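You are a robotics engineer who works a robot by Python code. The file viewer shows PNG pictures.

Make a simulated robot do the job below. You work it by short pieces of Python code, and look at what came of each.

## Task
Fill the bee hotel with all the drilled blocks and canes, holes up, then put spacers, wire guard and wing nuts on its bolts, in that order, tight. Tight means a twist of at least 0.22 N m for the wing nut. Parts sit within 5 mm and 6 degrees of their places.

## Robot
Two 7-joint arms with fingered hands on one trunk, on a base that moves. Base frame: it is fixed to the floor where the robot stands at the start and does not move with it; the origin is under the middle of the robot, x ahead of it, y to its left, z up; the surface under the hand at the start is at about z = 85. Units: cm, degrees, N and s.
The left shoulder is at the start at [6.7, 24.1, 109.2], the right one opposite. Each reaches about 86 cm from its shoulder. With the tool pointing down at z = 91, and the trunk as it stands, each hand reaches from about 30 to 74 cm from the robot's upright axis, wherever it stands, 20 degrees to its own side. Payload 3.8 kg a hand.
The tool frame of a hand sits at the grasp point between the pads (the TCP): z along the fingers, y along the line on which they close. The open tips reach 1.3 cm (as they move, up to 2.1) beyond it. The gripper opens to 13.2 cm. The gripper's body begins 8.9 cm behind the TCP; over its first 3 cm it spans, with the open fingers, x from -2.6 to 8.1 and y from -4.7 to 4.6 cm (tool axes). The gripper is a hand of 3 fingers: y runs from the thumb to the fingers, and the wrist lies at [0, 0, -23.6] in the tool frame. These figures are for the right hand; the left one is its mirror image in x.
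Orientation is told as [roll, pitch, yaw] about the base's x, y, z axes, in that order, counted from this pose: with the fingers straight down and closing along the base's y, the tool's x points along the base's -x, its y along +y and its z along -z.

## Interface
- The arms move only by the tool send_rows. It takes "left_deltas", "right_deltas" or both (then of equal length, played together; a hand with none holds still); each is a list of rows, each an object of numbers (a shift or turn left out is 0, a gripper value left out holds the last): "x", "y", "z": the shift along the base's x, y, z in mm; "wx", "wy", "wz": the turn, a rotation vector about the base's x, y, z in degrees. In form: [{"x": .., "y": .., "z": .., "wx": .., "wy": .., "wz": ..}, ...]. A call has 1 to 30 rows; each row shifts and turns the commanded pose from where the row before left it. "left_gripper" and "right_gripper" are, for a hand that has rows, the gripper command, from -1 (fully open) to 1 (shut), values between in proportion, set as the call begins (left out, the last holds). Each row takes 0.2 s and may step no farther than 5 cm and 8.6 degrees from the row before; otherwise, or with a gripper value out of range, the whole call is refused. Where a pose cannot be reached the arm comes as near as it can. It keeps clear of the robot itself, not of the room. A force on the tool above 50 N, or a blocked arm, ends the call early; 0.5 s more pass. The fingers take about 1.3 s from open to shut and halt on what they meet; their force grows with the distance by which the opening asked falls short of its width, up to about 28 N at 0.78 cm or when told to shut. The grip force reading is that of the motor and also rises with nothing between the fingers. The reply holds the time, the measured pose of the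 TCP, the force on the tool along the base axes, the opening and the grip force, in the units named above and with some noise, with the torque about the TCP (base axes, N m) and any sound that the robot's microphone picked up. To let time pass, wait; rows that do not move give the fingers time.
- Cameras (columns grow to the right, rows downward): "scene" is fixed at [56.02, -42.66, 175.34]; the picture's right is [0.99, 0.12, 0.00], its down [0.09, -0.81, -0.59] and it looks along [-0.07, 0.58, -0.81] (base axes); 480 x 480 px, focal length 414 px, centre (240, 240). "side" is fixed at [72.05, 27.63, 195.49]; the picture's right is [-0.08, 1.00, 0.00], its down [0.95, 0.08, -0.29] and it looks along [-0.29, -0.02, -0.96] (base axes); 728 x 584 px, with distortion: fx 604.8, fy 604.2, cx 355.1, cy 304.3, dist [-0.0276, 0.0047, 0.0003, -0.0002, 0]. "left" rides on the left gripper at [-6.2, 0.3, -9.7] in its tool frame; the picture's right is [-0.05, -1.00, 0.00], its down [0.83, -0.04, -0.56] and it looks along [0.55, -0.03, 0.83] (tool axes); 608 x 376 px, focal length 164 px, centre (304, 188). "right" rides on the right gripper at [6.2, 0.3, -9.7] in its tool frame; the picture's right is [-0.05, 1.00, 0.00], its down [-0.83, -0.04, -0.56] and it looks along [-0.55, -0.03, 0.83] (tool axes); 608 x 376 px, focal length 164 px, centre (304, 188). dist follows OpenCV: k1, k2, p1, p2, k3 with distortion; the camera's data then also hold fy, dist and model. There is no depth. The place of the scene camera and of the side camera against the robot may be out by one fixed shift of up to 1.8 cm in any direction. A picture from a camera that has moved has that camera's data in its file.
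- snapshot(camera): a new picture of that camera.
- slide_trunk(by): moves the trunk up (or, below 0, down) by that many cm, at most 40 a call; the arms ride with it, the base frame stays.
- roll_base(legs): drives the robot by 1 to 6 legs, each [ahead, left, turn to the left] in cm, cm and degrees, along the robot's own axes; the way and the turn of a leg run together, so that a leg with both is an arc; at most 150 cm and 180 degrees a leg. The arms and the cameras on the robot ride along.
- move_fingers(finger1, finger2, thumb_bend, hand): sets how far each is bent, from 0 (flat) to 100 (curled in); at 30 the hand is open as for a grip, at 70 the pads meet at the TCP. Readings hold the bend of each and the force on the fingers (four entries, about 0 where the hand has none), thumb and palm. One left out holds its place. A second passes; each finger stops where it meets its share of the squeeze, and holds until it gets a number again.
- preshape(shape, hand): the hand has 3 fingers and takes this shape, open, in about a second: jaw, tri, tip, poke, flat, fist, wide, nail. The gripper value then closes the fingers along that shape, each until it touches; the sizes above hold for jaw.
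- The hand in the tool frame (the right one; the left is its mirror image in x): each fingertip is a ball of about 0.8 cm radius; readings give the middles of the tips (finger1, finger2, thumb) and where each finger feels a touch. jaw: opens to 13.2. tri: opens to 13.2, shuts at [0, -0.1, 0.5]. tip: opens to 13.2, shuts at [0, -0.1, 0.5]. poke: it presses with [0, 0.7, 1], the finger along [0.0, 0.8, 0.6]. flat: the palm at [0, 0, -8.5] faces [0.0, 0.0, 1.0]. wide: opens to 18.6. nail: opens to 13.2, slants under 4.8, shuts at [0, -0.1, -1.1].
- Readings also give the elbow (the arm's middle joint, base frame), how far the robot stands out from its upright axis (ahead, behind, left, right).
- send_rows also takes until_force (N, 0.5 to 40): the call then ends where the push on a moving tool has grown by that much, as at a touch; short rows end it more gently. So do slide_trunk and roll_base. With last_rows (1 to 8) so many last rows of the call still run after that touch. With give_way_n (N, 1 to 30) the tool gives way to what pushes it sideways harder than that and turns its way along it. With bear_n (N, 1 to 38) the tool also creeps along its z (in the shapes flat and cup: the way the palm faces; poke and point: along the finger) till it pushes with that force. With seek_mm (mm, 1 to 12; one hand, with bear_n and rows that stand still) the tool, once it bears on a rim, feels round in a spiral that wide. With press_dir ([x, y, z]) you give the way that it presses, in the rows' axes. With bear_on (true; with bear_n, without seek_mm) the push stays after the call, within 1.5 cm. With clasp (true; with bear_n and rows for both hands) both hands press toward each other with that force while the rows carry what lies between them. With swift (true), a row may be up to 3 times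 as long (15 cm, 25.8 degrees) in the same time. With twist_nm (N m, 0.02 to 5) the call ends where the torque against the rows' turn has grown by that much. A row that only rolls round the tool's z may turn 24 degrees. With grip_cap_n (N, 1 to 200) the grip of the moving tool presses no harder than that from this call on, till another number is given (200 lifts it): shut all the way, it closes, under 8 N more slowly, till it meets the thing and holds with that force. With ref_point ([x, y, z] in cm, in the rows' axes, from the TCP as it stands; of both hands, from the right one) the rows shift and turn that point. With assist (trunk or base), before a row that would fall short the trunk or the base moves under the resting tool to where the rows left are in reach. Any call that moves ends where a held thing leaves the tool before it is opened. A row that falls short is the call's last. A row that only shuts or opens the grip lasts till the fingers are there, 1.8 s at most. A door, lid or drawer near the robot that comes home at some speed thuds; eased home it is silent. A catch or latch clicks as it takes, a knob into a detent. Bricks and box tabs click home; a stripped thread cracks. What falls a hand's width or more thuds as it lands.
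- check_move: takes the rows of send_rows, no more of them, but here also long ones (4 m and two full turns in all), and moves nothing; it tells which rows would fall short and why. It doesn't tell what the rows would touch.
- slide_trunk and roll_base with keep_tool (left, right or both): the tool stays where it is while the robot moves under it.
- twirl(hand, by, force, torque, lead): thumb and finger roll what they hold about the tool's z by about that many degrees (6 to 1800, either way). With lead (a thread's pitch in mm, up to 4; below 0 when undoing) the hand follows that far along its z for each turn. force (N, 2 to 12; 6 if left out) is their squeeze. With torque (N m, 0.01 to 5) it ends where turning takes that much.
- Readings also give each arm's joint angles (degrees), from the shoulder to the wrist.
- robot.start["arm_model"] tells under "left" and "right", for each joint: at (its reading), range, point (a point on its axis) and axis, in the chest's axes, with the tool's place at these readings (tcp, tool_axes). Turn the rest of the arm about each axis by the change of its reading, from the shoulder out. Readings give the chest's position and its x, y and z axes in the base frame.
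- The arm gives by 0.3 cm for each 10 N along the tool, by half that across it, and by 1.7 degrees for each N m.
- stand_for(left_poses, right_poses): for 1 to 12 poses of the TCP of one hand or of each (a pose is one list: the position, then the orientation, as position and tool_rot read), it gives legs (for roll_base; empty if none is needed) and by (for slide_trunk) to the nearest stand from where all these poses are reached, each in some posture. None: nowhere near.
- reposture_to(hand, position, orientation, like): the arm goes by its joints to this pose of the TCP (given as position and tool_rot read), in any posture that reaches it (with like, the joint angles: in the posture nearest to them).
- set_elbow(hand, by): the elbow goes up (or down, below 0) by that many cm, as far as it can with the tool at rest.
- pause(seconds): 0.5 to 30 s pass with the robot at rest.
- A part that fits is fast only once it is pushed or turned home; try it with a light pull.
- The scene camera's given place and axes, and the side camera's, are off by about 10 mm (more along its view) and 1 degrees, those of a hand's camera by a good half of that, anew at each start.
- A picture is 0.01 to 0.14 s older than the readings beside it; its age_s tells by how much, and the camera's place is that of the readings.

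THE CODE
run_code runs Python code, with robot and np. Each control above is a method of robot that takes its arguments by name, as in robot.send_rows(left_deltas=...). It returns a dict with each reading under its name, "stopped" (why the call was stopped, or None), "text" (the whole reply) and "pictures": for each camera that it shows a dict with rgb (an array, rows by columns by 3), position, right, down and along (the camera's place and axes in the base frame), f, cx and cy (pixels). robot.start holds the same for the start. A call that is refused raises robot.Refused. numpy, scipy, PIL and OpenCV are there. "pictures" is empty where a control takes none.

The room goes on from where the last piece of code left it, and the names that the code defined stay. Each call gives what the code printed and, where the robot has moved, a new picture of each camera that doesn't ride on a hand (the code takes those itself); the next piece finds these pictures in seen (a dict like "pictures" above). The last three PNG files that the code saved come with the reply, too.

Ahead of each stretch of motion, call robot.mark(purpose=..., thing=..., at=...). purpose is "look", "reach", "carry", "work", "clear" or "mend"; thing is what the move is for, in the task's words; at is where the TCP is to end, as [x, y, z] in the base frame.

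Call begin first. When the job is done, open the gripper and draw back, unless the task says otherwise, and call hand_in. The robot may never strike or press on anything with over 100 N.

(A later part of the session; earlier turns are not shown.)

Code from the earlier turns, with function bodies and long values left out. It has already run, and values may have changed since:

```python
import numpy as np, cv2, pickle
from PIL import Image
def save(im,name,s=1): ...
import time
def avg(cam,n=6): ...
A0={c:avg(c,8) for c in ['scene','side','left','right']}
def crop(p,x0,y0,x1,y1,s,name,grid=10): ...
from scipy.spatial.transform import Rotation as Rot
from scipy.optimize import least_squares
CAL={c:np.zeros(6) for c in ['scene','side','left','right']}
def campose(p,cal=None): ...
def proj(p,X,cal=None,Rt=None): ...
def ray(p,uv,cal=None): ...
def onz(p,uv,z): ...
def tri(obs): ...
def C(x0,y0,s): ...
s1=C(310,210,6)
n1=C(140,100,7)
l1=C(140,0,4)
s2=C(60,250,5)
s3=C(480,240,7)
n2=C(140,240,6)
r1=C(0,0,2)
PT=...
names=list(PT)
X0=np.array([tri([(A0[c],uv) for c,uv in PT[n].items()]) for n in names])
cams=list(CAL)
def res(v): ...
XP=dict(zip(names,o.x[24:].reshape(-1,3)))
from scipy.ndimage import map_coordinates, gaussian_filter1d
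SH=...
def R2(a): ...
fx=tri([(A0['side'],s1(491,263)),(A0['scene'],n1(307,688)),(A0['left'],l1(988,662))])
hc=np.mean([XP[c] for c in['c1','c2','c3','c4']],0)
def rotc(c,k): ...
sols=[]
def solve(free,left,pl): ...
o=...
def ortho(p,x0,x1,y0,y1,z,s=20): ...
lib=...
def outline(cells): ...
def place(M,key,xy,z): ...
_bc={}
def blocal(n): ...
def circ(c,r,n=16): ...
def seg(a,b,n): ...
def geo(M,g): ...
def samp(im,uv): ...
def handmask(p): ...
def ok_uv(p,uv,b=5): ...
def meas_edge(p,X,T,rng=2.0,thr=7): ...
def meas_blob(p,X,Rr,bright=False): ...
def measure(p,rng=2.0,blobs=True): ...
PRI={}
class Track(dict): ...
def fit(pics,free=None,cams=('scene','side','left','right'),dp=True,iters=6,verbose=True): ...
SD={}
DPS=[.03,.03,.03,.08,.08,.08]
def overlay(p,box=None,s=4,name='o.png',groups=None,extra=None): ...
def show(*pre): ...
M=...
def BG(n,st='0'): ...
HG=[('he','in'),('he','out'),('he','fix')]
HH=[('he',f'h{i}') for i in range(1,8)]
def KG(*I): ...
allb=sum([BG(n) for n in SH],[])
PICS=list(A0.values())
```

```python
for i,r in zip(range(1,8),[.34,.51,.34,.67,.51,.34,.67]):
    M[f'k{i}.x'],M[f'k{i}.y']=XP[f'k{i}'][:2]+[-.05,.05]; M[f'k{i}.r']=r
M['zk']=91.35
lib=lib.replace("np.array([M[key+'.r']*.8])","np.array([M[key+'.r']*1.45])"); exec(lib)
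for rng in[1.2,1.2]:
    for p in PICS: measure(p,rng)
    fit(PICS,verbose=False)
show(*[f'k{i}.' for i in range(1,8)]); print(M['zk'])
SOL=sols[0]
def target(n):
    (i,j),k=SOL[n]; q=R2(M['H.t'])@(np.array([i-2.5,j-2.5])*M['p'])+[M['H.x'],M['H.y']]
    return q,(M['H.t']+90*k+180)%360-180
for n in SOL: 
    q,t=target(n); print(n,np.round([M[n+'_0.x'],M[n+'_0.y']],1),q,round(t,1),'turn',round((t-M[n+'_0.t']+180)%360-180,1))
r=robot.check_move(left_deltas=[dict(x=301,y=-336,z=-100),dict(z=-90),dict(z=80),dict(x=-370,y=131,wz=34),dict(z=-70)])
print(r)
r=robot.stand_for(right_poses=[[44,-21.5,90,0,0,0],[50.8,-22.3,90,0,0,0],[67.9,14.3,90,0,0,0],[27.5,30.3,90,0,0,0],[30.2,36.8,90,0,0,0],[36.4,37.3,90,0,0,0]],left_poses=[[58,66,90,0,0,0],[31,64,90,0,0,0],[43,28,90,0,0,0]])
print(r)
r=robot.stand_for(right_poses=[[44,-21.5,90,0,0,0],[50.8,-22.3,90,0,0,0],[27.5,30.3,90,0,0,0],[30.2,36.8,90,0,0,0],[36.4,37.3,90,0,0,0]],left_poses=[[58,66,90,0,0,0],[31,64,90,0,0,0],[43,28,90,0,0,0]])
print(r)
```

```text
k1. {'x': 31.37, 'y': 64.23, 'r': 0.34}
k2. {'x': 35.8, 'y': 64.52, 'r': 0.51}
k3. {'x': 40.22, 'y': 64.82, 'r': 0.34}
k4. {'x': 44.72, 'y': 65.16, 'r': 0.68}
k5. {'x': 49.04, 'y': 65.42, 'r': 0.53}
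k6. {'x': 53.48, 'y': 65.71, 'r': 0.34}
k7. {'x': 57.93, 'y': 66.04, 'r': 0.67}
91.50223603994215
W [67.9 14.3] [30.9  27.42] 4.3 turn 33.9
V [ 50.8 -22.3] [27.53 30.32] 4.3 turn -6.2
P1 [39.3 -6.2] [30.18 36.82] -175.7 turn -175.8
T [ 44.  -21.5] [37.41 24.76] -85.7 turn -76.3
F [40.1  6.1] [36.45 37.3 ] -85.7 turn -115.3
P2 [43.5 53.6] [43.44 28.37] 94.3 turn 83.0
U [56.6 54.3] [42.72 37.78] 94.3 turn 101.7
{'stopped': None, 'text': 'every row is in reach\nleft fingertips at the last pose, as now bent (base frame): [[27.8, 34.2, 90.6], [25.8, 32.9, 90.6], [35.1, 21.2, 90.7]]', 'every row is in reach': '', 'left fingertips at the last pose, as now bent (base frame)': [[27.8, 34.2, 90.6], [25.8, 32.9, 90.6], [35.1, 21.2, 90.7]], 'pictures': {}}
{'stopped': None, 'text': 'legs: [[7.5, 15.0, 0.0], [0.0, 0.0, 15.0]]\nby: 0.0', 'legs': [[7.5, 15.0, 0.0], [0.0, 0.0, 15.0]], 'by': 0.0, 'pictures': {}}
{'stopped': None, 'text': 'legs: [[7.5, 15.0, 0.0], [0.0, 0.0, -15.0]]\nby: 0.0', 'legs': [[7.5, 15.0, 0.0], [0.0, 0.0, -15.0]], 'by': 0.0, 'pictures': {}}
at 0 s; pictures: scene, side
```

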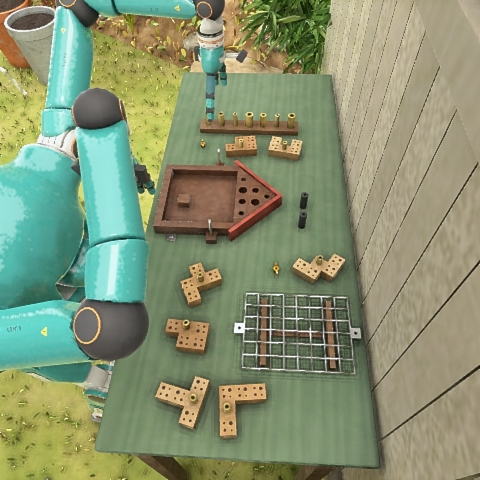

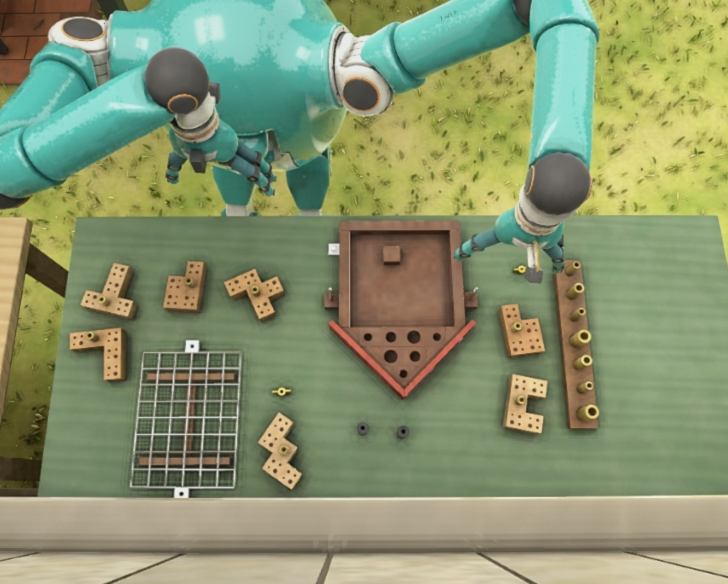

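```python
R0=np.diag([-1.,1,-1])
def Rtool(rpy): return Rot.from_euler('xyz',rpy,degrees=True).as_matrix()@R0
ST=dict(robot.start)
def chk(hand,wps,base=(0,0,0),full=False):
    # wps: x,y,z,yaw (unwrapped, from the present yaw)
    p=np.array(ST[hand+'_position'],float); y=YAW[hand]; rows=[]
    for w in wps:
        q=np.r_[R2(-base[2])@(np.array(w[:2])-base[:2]),w[2]]; yy=w[3]-base[2]; d=(q-p)*10
        rows.append(dict(x=float(d[0]),y=float(d[1]),z=float(d[2]),wz=float(yy-y))); p=q;y=yy
    try: r=robot.check_move(**{hand+'_deltas':rows})
    except robot.Refused as e: return 'REF '+str(e)
    return r['text'] if full else ('ok' if r['text'].startswith('every') else r['text'].split('\n')[0][:150])
YAW={'left':0.,'right':0.}
def turn(n): return (target(n)[1]-M[n+'_0.t']+180)%360-180
t0=time.time()
for base in[(0,15,0),(0,19,0)]:
  for n in['V','P1','F']:
    for yp in[0,60,120,180,240]:
        q,_=target(n); a=[M[n+'_0.x'],M[n+'_0.y']]; tn=turn(n)
        if n=='P1' and yp<150: tn+=360
        print(base,n,yp,round(yp+tn),chk('right',[a+[100,yp],a+[90,yp],a+[100,yp],[*q,100,yp+tn],[*q,90.5,yp+tn]],base))
print(time.time()-t0)
```

```text
(0, 15, 0) V 0 -6 right hand would fall short: row 1, 2, 3, 4 (row 1: joint 6, 7 at its end (1 is at the shoulder); short by 33.4 cm and 0.0 degrees; another posture of
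(0, 15, 0) V 60 54 right hand would fall short: row 1, 2, 3, 4, 5 (row 1: joint 6, 7 at its end (1 is at the shoulder); short by 40.3 cm and 51.0 degrees; another postur
(0, 15, 0) V 120 114 right hand would fall short: row 1, 2, 3, 4, 5 (row 1: joint 6, 7 at its end (1 is at the shoulder); short by 42.9 cm and 108.0 degrees; another postu
(0, 15, 0) V 180 174 right hand would fall short: row 1, 2, 3, 4, 5 (row 1: joint 6, 7 at its end (1 is at the shoulder); short by 44.1 cm and 167.0 degrees; another postu
(0, 15, 0) V 240 234 right hand would fall short: row 1 (row 1: joint 6, 7 at its end (1 is at the shoulder); short by 44.9 cm and 227.0 degrees; another posture of the ar
(0, 15, 0) P1 0 184 right hand would fall short: row 1, 2, 3, 4, 5 (row 1: joint 6, 7 at its end (1 is at the shoulder); short by 11.2 cm and 0.0 degrees; another posture
(0, 15, 0) P1 60 244 right hand would fall short: row 1, 2, 3, 4 (row 1: joint 6, 7 at its end (1 is at the shoulder); short by 23.3 cm and 47.0 degrees; another posture o
(0, 15, 0) P1 120 304 right hand would fall short: row 1, 2, 3, 4 (row 1: joint 6, 7 at its end (1 is at the shoulder); short by 26.0 cm and 106.0 degrees; another posture 
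(0, 15, 0) P1 180 4 right hand would fall short: row 1, 2, 3, 4 (row 1: joint 6, 7 at its end (1 is at the shoulder); short by 27.1 cm and 165.0 degrees; another posture 
(0, 15, 0) P1 240 64 right hand would fall short: row 1 (row 1: joint 6, 7 at its end (1 is at the shoulder); short by 27.6 cm and 224.0 degrees; another posture of the ar
(0, 15, 0) F 0 -115 right hand would fall short: row 1, 2, 3 (row 1: joint 6, 7 at its end (1 is at the shoulder); short by 3.7 cm and 0.0 degrees; another posture of the
(0, 15, 0) F 60 -55 right hand would fall short: row 1, 2, 3, 4 (row 1: joint 6, 7 at its end (1 is at the shoulder); short by 16.3 cm and 47.0 degrees; another posture o
(0, 15, 0) F 120 5 right hand would fall short: row 1, 2, 3, 4, 5 (row 1: joint 6, 7 at its end (1 is at the shoulder); short by 18.4 cm and 106.0 degrees; another postu
(0, 15, 0) F 180 65 right hand would fall short: row 1, 2, 3, 4, 5 (row 1: joint 6, 7 at its end (1 is at the shoulder); short by 19.2 cm and 165.0 degrees; another postu
(0, 15, 0) F 240 125 right hand would fall short: row 1 (row 1: joint 6, 7 at its end (1 is at the shoulder); short by 19.6 cm and 225.0 degrees; another posture of the ar
(0, 19, 0) V 0 -6 right hand would fall short: row 1, 2, 3, 4 (row 1: joint 6, 7 at its end (1 is at the shoulder); short by 36.7 cm and 0.0 degrees; another posture of
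(0, 19, 0) V 60 54 right hand would fall short: row 1, 2, 3, 4, 5 (row 1: joint 6, 7 at its end (1 is at the shoulder); short by 43.4 cm and 51.0 degrees; another postur
(0, 19, 0) V 120 114 right hand would fall short: row 1, 2, 3, 4, 5 (row 1: joint 6, 7 at its end (1 is at the shoulder); short by 46.1 cm and 109.0 degrees; another postu
(0, 19, 0) V 180 174 right hand would fall short: row 1, 2, 3, 4, 5 (row 1: joint 6, 7 at its end (1 is at the shoulder); short by 47.4 cm and 167.0 degrees; another postu
(0, 19, 0) V 240 234 right hand would fall short: row 1 (row 1: joint 6, 7 at its end (1 is at the shoulder); short by 48.2 cm and 227.0 degrees; another posture of the ar
(0, 19, 0) P1 0 184 right hand would fall short: row 1, 2, 3, 4, 5 (row 1: joint 6, 7 at its end (1 is at the shoulder); short by 14.6 cm and 0.0 degrees; another posture
(0, 19, 0) P1 60 244 right hand would fall short: row 1, 2, 3, 4 (row 1: joint 6, 7 at its end (1 is at the shoulder); short by 26.0 cm and 48.0 degrees; another posture o
(0, 19, 0) P1 120 304 right hand would fall short: row 1, 2, 3, 4 (row 1: joint 6, 7 at its end (1 is at the shoulder); short by 29.0 cm and 106.0 degrees; another posture 
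(0, 19, 0) P1 180 4 right hand would fall short: row 1, 2, 3, 4 (row 1: joint 6, 7 at its end (1 is at the shoulder); short by 30.2 cm and 165.0 degrees; another posture 
(0, 19, 0) P1 240 64 right hand would fall short: row 1 (row 1: joint 6, 7 at its end (1 is at the shoulder); short by 30.9 cm and 225.0 degrees; another posture of the ar
(0, 19, 0) F 0 -115 right hand would fall short: row 1, 2, 3 (row 1: joint 6, 7 at its end (1 is at the shoulder); short by 6.0 cm and 0.0 degrees; another posture of the
(0, 19, 0) F 60 -55 right hand would fall short: row 1, 2, 3, 4 (row 1: joint 6, 7 at its end (1 is at the shoulder); short by 18.4 cm and 47.0 degrees; another posture o
(0, 19, 0) F 120 5 right hand would fall short: row 1, 2, 3, 4, 5 (row 1: joint 6, 7 at its end (1 is at the shoulder); short by 20.7 cm and 106.0 degrees; another postu
(0, 19, 0) F 180 65 right hand would fall short: row 1, 2, 3, 4, 5 (row 1: joint 6, 7 at its end (1 is at the shoulder); short by 21.5 cm and 165.0 degrees; another postu
(0, 19, 0) F 240 125 right hand would fall short: row 1 (row 1: joint 6, 7 at its end (1 is at the shoulder); short by 22.0 cm and 225.0 degrees; another posture of the ar
10.128044843673706
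at 0 s; pictures: scene, side
```

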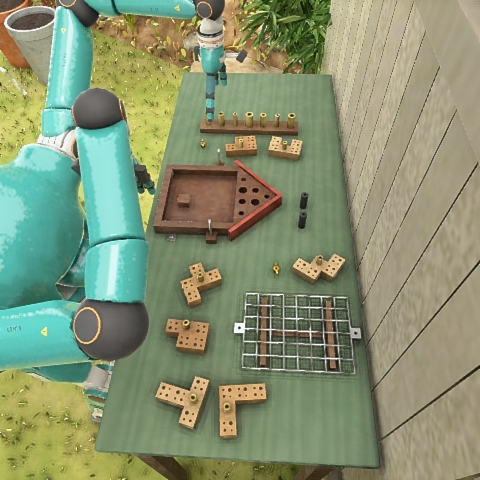

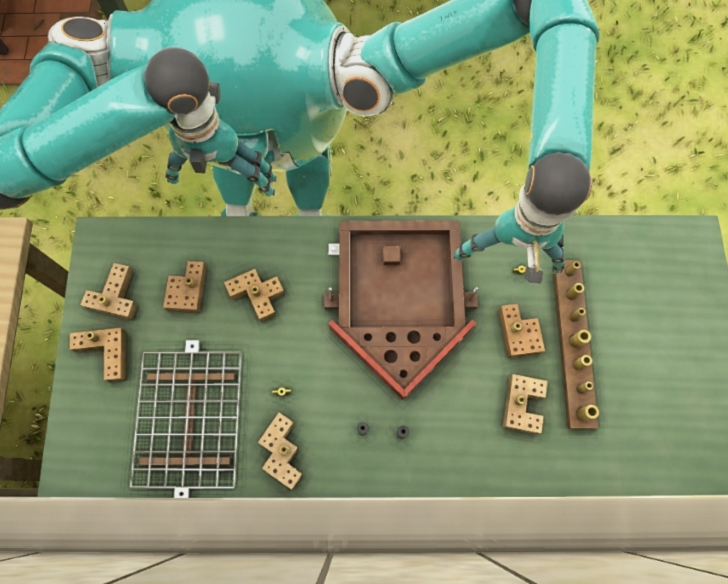

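```python
import re
def short(t):
    if t.startswith('every'): return 'ok'
    t=t.split('\n')[0]
    return re.sub(r'\(1 is at the shoulder\)|hand would fall short|another posture of the arm','',t)[:170]
for base in[(0,15,0),(0,19,0)]:
  for n in['V','P1','F']:
    for yp in[-120,-180,-240,-300,-360]:
        q,_=target(n); a=[M[n+'_0.x'],M[n+'_0.y']]; tn=turn(n)
        if n=='P1' and yp<-200: tn+=360
        print(base,n,yp,round(yp+tn),short(chk('right',[a+[100,yp],a+[90,yp],a+[100,yp],[*q,100,yp+tn],[*q,90.5,yp+tn]],base,True)))
```

```text
(0, 15, 0) V -120 -126 ok
(0, 15, 0) V -180 -186 ok
(0, 15, 0) V -240 -246 ok
(0, 15, 0) V -300 -306 ok
(0, 15, 0) V -360 -366 right : row 4, 5 (row 4: joint 1, 7 at its end ; short by 14.3 cm and 2.0 degrees;  reaches the last pose; with assist the robot looks for a place from which the rows are
(0, 15, 0) P1 -120 -296 ok
(0, 15, 0) P1 -180 -356 ok
(0, 15, 0) P1 -240 -56 ok
(0, 15, 0) P1 -300 -116 ok
(0, 15, 0) P1 -360 -176 ok
(0, 15, 0) F -120 -235 ok
(0, 15, 0) F -180 -295 ok
(0, 15, 0) F -240 -355 ok
(0, 15, 0) F -300 -415 right : row 4, 5 (row 4: joint 1, 7 at its end ; short by 10.4 cm and 39.0 degrees;  reaches the last pose; with assist the robot looks for a place from which the rows ar
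(0, 15, 0) F -360 -475 right : row 4, 5 (row 4: joint 1, 7 at its end ; short by 26.1 cm and 97.0 degrees;  reaches the last pose; with assist the robot looks for a place from which the rows ar
(0, 19, 0) V -120 -126 ok
(0, 19, 0) V -180 -186 ok
(0, 19, 0) V -240 -246 ok
(0, 19, 0) V -300 -306 ok
(0, 19, 0) V -360 -366 right : row 4, 5 (row 4: joint 1, 7 at its end ; short by 13.3 cm and 2.0 degrees;  reaches the last pose; with assist the robot looks for a place from which the rows are
(0, 19, 0) P1 -120 -296 ok
(0, 19, 0) P1 -180 -356 ok
(0, 19, 0) P1 -240 -56 ok
(0, 19, 0) P1 -300 -116 ok
(0, 19, 0) P1 -360 -176 ok
(0, 19, 0) F -120 -235 ok
(0, 19, 0) F -180 -295 ok
(0, 19, 0) F -240 -355 ok
(0, 19, 0) F -300 -415 right : row 4, 5 (row 4: joint 1, 7 at its end ; short by 10.7 cm and 40.0 degrees;  reaches the last pose; with assist the robot looks for a place from which the rows ar
(0, 19, 0) F -360 -475 right : row 4, 5 (row 4: joint 1, 7 at its end ; short by 26.0 cm and 96.0 degrees;  reaches the last pose; with assist the robot looks for a place from which the rows ar
at 0 s; pictures: scene, side
```

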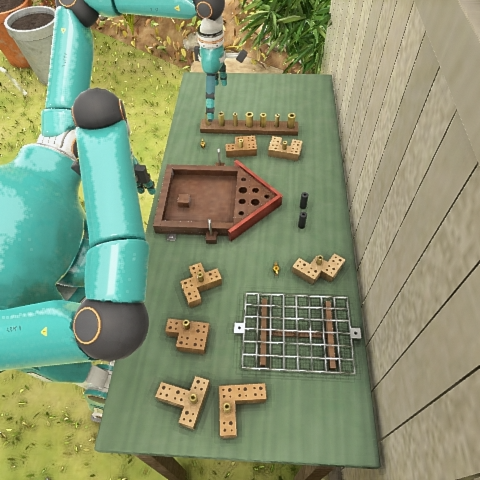

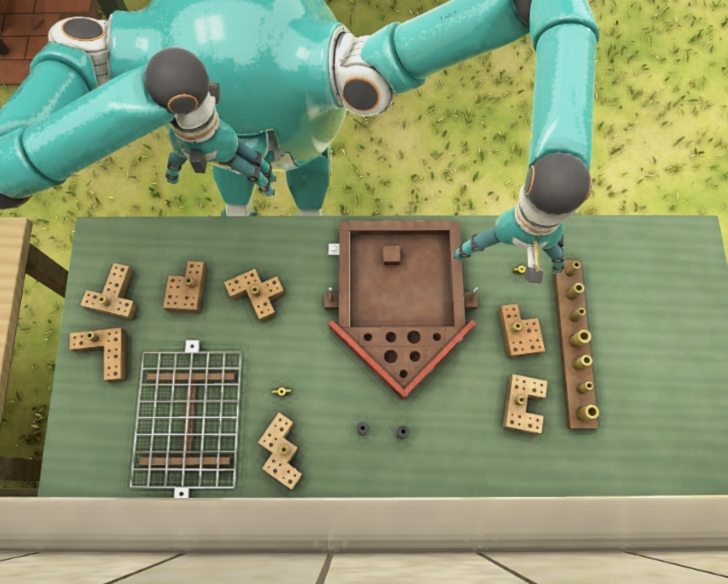

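```python
lib2=r'''
CMD={h:dict(p=np.array(ST[h+'_position'],float),R=Rtool(ST[h+'_tool_rot'])) for h in('left','right')} if 'CMD' not in globals() else CMD
LOG=[] if 'LOG' not in globals() else LOG
def unwrap(y,ref): return ref+(y-ref+180)%360-180
def upd(r,sync=()):
    for k,v in r.items():
        if k not in('pictures',): ST[k]=v
    for h in('left','right'):
        if h+'_tool_rot' in r: YAW[h]=unwrap(r[h+'_tool_rot'][2],YAW[h])
    for h in sync: CMD[h]=dict(p=np.array(ST[h+'_position'],float),R=Rtool(ST[h+'_tool_rot']))
    LOG.append({k:v for k,v in r.items() if k!='pictures'}); return r
def rep(r,hands):
    print('t',r.get('clock'),'stopped',r.get('stopped'))
    for h in hands:
        print(' ',h,'pos',r[h+'_position'],'rot',r[h+'_tool_rot'],'cmd',CMD[h]['p'],'F',r[h+'_force'],'M',r[h+'_moment'],'w',r[h+'_width'],'g',r[h+'_gripper_force'],'ff',r[h+'_finger forces'][:3])
    for l in r['text'].split('\n'):
        if not re.match(r'(clock|left_(pos|tool|force|moment|width|gripper_f|shape|bend|finger f|fingertips|joint|elbow)|right_(pos|tool|force|moment|width|gripper_f|shape|bend|finger f|fingertips|joint|elbow)|trunk travel|robot x|stands out|chest )',l): print('  *',l[:300])
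def curve(hand,wps,blend=3.,v=4.2,w=8.):
    e=Rot.from_matrix(CMD[hand]['R']@R0.T).as_euler('xyz',degrees=True)
    P=[np.r_[CMD[hand]['p'],unwrap(e[2],YAW[hand]),e[0],e[1]]]+[np.r_[np.array(q,float),np.zeros(6-len(q))] for q in wps]
    P=[P[0]]+[P[i] for i in range(1,len(P)) if np.abs(P[i]-P[i-1]).max()>1e-6]
    if len(P)==1: return np.array([P[0],P[0]]),np.array([0,1e-6])
    pts=[P[0]]
    for i in range(1,len(P)-1):
        a,b,c=P[i-1:i+2]; la=np.linalg.norm((b-a)[:3])+1e-6; lc=np.linalg.norm((c-b)[:3])+1e-6
        A=b+(a-b)*min(.5,blend/la); Cc=b+(c-b)*min(.5,blend/lc)
        for u in np.linspace(0,1,12): pts.append((1-u)**2*A+2*u*(1-u)*b+u*u*Cc)
    pts.append(P[-1]); pts=np.array(pts); d=np.diff(pts,axis=0)
    s=np.r_[0,np.cumsum(np.maximum(np.linalg.norm(d[:,:3],axis=1)/v,np.linalg.norm(d[:,3:],axis=1)/w)+1e-9)]
    return pts,s
def profile(n,ease):
    if n<=2 or not ease: return np.linspace(0,1,n+1)[1:]
    k=np.minimum(np.minimum(np.arange(n)+.8,n-np.arange(n)-.4)/2.2,1); return np.cumsum(k)/k.sum()
def nrows(L,ease):
    n=1
    while np.diff(np.r_[0,profile(n,ease)]).max()*L>1.0001: n+=1
    return n
def mkrows(paths,blend=3.,v=4.2,w=8.,ease=True,nmin=1):
    cs={h:curve(h,q,blend,v,w) for h,q in paths.items()}; n=max([nmin]+[nrows(c[1][-1],ease) for c in cs.values()]); out={}; poses={}
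    for h,(pts,s) in cs.items():
        u=profile(n,ease)*s[-1]; Q=np.stack([np.interp(u,s,pts[:,k]) for k in range(6)],1); p=CMD[h]['p']; R=CMD[h]['R']; rows=[]; poses[h]=[]
        for q in Q:
            Rn=Rtool([q[4],q[5],q[3]]); d=(q[:3]-p)*10; rv=np.degrees(Rot.from_matrix(Rn@R.T).as_rotvec())
            rows.append({k:round(float(x),3) for k,x in zip(['x','y','z','wx','wy','wz'],np.r_[d,rv])}); p=q[:3];R=Rn; poses[h].append((p,R,q[3]))
        out[h]=rows
    return out,poses,n
def gv(width): return float(np.clip(1-width/6.6,-1,1))
def go(left=None,right=None,lg=None,rg=None,dry=False,blend=3.,v=4.2,w=8.,ease=True,nmin=1,hold=0,quiet=False,check=True,**kw):
    paths={h:q for h,q in(('left',left),('right',right)) if q is not None}
    rows,poses,n=mkrows(paths,blend,v,w,ease,nmin)
    if dry or check:
        m=int(np.ceil(n/30)); a={}
        for h in rows:
            p=CMD[h]['p'];R=CMD[h]['R'];rr=[]
            for i in list(range(m-1,n-1,m))+[n-1]:
                q,Rn,_=poses[h][i]; rr.append({k:round(float(x),3) for k,x in zip(['x','y','z','wx','wy','wz'],np.r_[(q-p)*10,np.degrees(Rot.from_matrix(Rn@R.T).as_rotvec())])}); p=q;R=Rn
            a[h+'_deltas']=rr
        t=robot.check_move(**a)['text']
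        if dry: print(n,'rows',t[:600]); return t
        if not t.startswith('every'): raise RuntimeError(t)
    for h in rows: rows[h]+=[dict(x=0.)]*hold; poses[h]+=[poses[h][-1]]*hold
    n+=hold; m=int(np.ceil(n/30)); cuts=np.linspace(0,n,m+1).round().astype(int)
    for a0,a1 in zip(cuts[:-1],cuts[1:]):
        a={h+'_deltas':rows[h][a0:a1] for h in rows}
        if a0==0:
            if lg is not None: a['left_gripper']=lg
            if rg is not None: a['right_gripper']=rg
        r=robot.send_rows(**a,**kw)
        for h in rows:
            CMD[h]=dict(p=poses[h][a1-1][0].copy(),R=poses[h][a1-1][1])
            if not r['stopped']: YAW[h]=poses[h][a1-1][2]
        upd(r,sync=list(rows) if (r['stopped'] or 'bear_n' in kw or 'give_way_n' in kw) else ())
        if r['stopped']: break
    if not quiet: rep(r,list(rows))
    return r
def snap(cam,n=3,groups=None):
    p=avg(cam,n); p['cam']=cam; p['groups']=groups or []; p['st']={k:v for k,v in ST.items() if k!='pictures'}; return p
def mark(purpose,thing,at): robot.mark(purpose=purpose,thing=thing,at=[round(float(x),1) for x in at[:3]])
def tool(hand,st=None):
    st=st or ST; return np.array(st[hand+'_position'],float),Rtool(st[hand+'_tool_rot'])
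def tipsw(hand,st=None):
    st=st or ST; p,R=tool(hand,st); return p+np.array(st[hand+'_fingertips'])@R.T
'''
exec(lib2)
for uv in[(345,200),(352,250),(365,330),(378,440),(335,100)]: print(onz(A0['scene'],np.array(uv,float),85.2))
print(onz(A0['side'],np.array([[200,215.5],[500,215.]]),85.2))
print(short(chk('left',[[67.9,14.3,96,25],[67.9,14.3,90.5,25],[67.9,14.3,96,25],[52,22,101,35],[30.9,27.4,100,59],[30.9,27.4,91,59]],full=True)))
go(left=[[67.9,14.3,97,25]],right=[[50.8,-37.3,102,-130]],dry=True)
crop(A0['scene'],280,140,420,480,4,'a.png')
```

```text
[75.2  38.23 85.2 ]
[76.73 21.21 85.2 ]
[79.11 -0.65 85.2 ]
[ 80.64 -23.46  85.2 ]
[72.45 84.1  85.2 ]
[[23.9  -7.67 85.2 ]
 [19.5  51.7  85.2 ]]
ok
19 rows every row is in reach
left fingertips at the last pose, as now bent (base frame): [[65.9, 21.5, 96.4], [63.7, 20.4, 96.4], [71.1, 7.5, 96.5]]
right fingertips at the last pose, as now bent (base frame): [[57.1, -41.4, 101.5], [55.6, -43.2, 101.5], [44.9, -32.7, 101.6]]
at 0 s; pictures: scene, side, a.png
```

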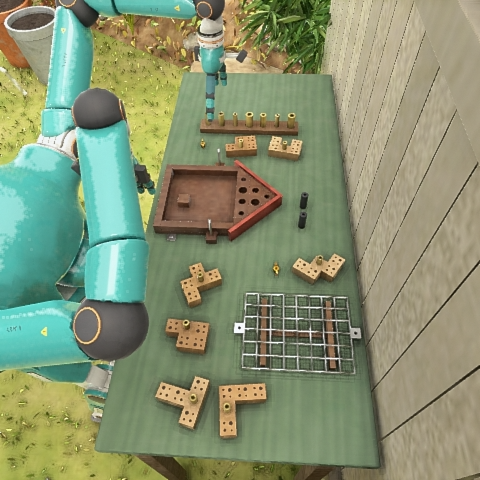

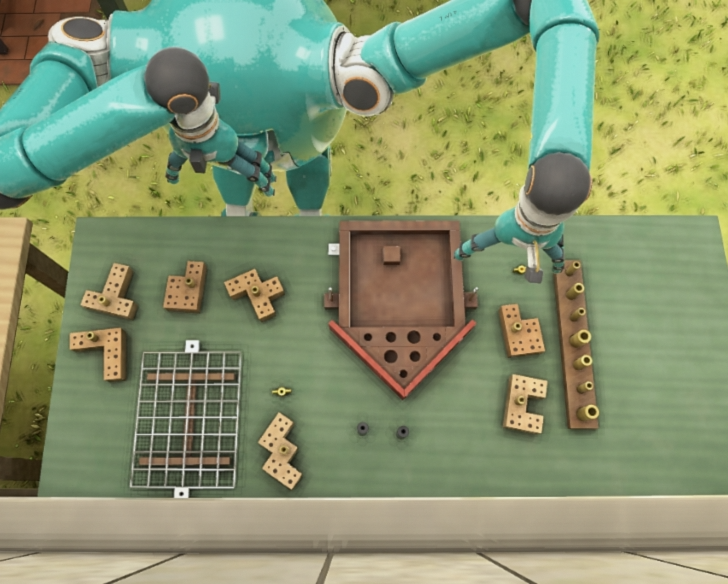

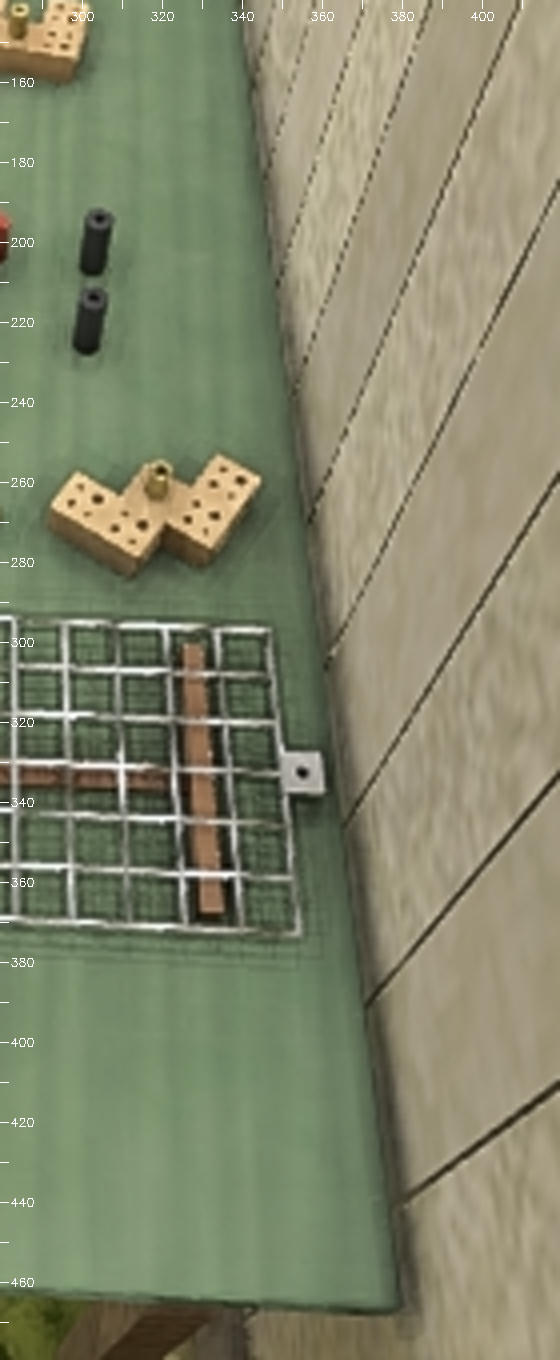

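```python
mark('reach','drilled block (W shape)',[67.9,14.3,95])
r=go(left=[[64,18.5,100.5,44],[67.9,14.3,95,50]],right=[[48,-32,104,-170]],lg=gv(2.8),rg=gv(2.8))
print(ST['left_fingertips'],ST['left_bend'],ST['left_joint angles'],ST['right_joint angles'],ST['chest position'])
pl=snap('left',4,BG('W')); pr=snap('right',4,BG('V')+BG('T')+BG('P1'))
overlay(pl,None,2.5,'a.png',extra=tipsw('left'));overlay(pr,None,2.5,'b.png',extra=tipsw('right'))
```

```text
t 7.9 stopped None
  left pos [67.89, 14.4, 95.05] rot [-0.1, -0.3, 50.0] cmd [67.9 14.3 95. ] F [0.3, -0.1, 0.2] M [0.03, -0.01, -0.01] w 2.61 g 0.0 ff [0.1, 0.1, 0.0]
  right pos [47.88, -32.05, 103.82] rot [0.0, 0.1, -170.1] cmd [ 48. -32. 104.] F [-0.7, 0.5, -0.1] M [-0.03, 0.01, -0.01] w 2.79 g 0.1 ff [0.1, 0.0, 0.0]
  * left joints allow a turn about the tool's z of: [150.0, -190.0]
  * right joints allow a turn about the tool's z of: [230.0, -110.0]
[[-1.18, 2.25, 0.52], [1.21, 2.19, 0.52], [-0.09, -2.26, 0.44]] [62.0, 62.0, 62.0] [122.7, 34.1, -93.4, 34.3, -70.1, 90.7, -14.6] [125.2, 88.5, -81.8, 101.2, -69.5, 98.3, -58.5] [3.36, -0.03, 110.02]
at 8 s; pictures: scene, side, a.png, b.png
```

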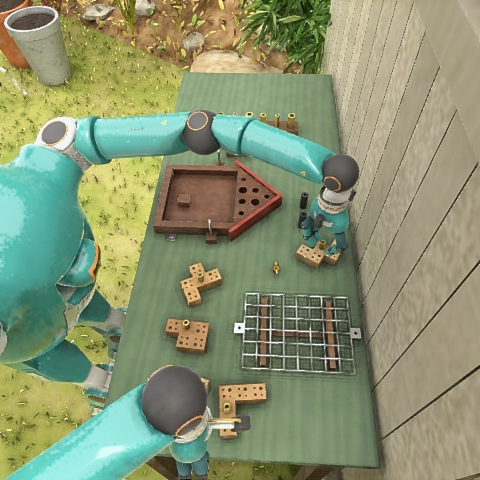

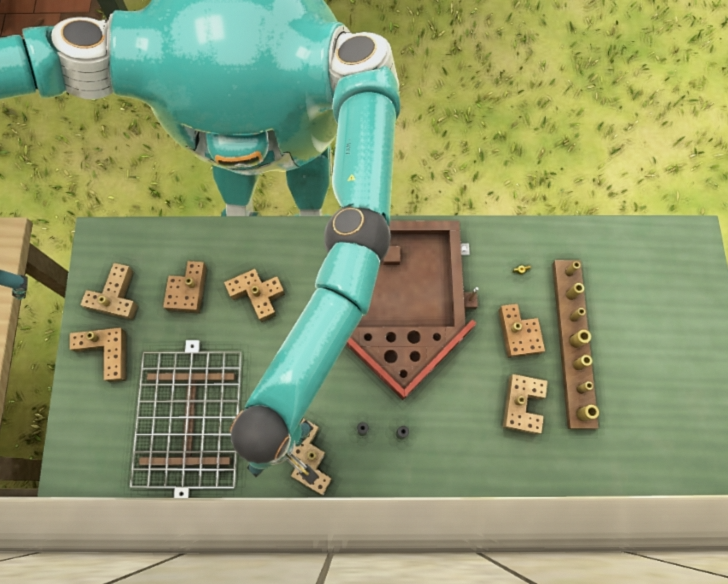

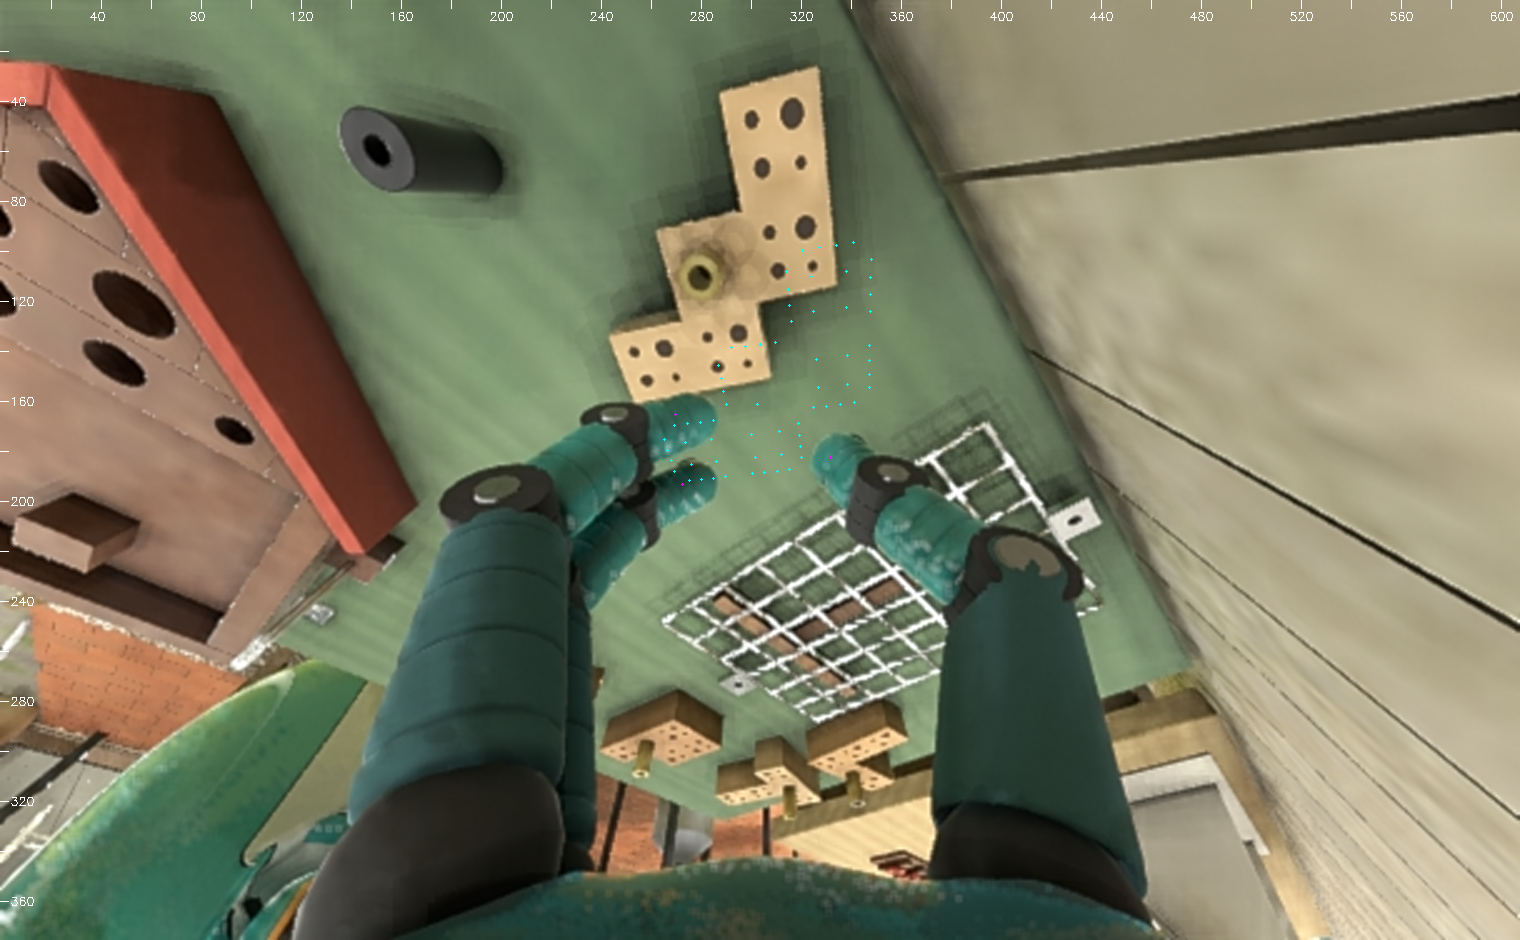

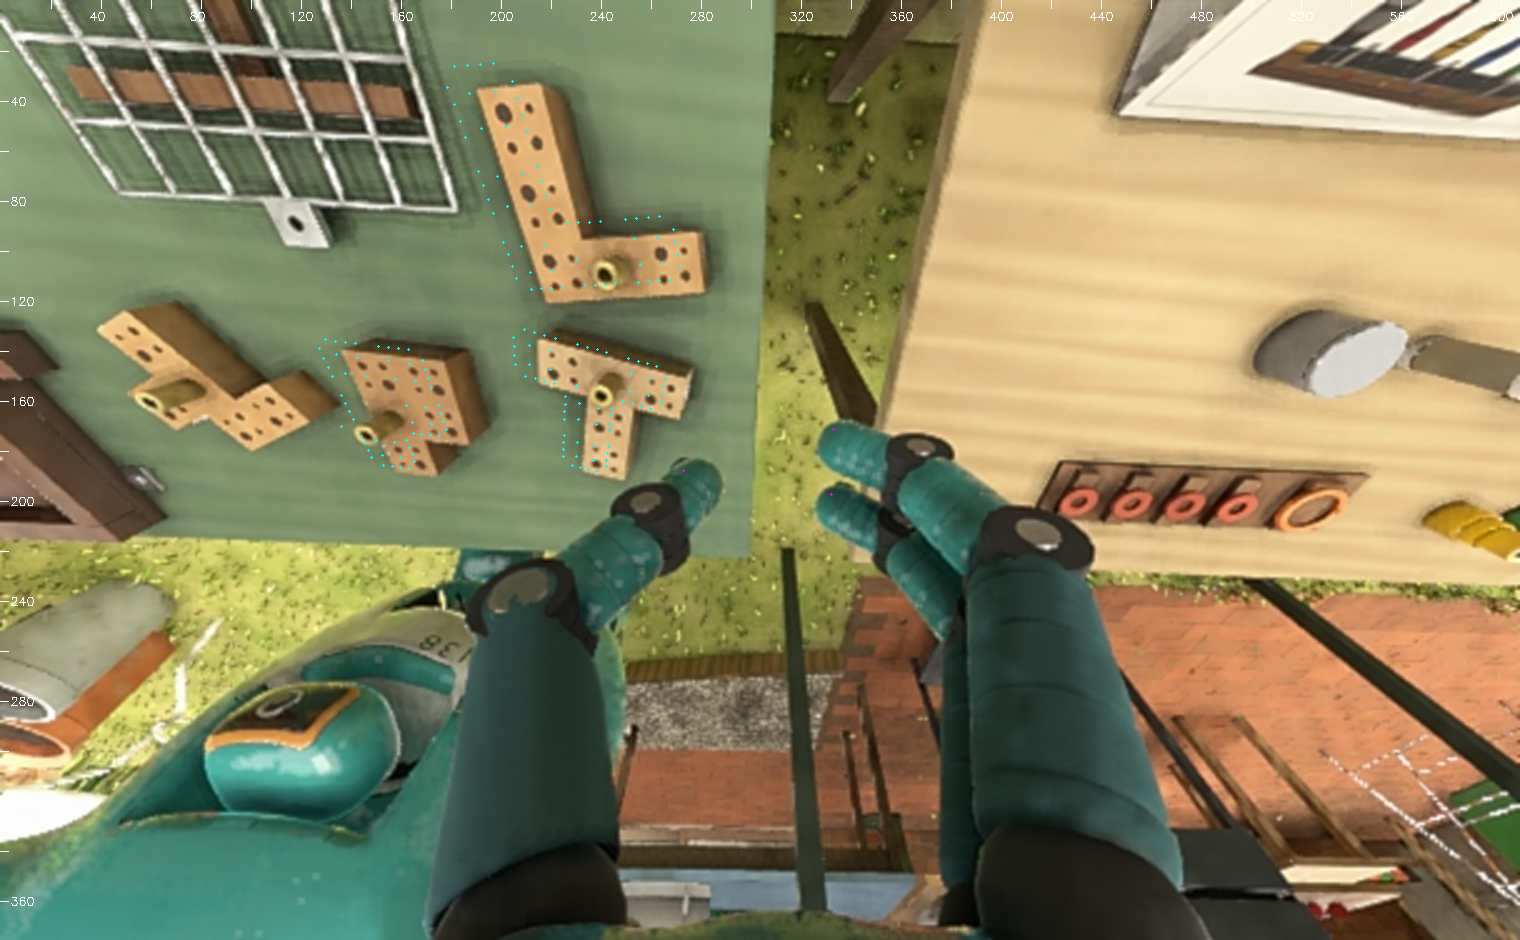

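```python
print(LOG[-1]['text'])
ps=snap('side',4); pn=snap('scene',4)
d=np.clip(np.abs(ps['rgb']-A0['side']['rgb'])*2,0,255)
save(np.vstack([crop(ps,40,200,640,510,2.5,None,20),crop(dict(rgb=d),40,200,640,510,2.5,None,20)]),'a.png')
save(np.hstack([crop(A0['scene'],250,170,380,310,5,None),crop(pn,250,170,380,310,5,None)]),'b.png')
```

```text
clock: 7.9
left_position: [67.89, 14.4, 95.05]
left_tool_rot: [-0.1, -0.3, 50.0]
left_force: [0.3, -0.1, 0.2]
left_moment: [0.03, -0.01, -0.01]
left_width: 2.61
left_gripper_force: 0.0
left_shape: jaw
left_bend: [62.0, 62.0, 62.0]
left_finger forces: [0.1, 0.1, 0.0, 0.1, 0.1, 0.0]
left_fingertips: [[-1.18, 2.25, 0.52], [1.21, 2.19, 0.52], [-0.09, -2.26, 0.44]]
left_joint angles: [122.7, 34.1, -93.4, 34.3, -70.1, 90.7, -14.6]
left_elbow: [39.72, 24.59, 117.31]
right_position: [47.88, -32.05, 103.82]
right_tool_rot: [0.0, 0.1, -170.1]
right_force: [-0.7, 0.5, -0.1]
right_moment: [-0.03, 0.01, -0.01]
right_width: 2.79
right_gripper_force: 0.1
right_shape: jaw
right_bend: [62.0, 62.0, 62.0]
right_finger forces: [0.1, 0.0, 0.0, 0.1, 0.0, 0.1]
right_fingertips: [[1.15, 2.19, 0.45], [-1.23, 2.24, 0.55], [0.0, -2.27, 0.39]]
right_joint angles: [125.2, 88.5, -81.8, 101.2, -69.5, 98.3, -58.5]
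right_elbow: [23.82, -49.12, 122.29]
left joints allow a turn about the tool's z of: [150.0, -190.0]
right joints allow a turn about the tool's z of: [230.0, -110.0]
trunk travel left (down, up): [-40.0, 8.2]
robot x, y, heading: [-0.32, 0.1, -0.0]
stands out: [74.0, 28.0, 32.0, 56.6]
chest position: [3.36, -0.03, 110.02]
chest axes: [[0.915, 0.0, -0.4034], [0.0, 1.0, -0.0002], [0.4034, 0.0002, 0.915]]
at 8 s; pictures: a.png, b.png
```

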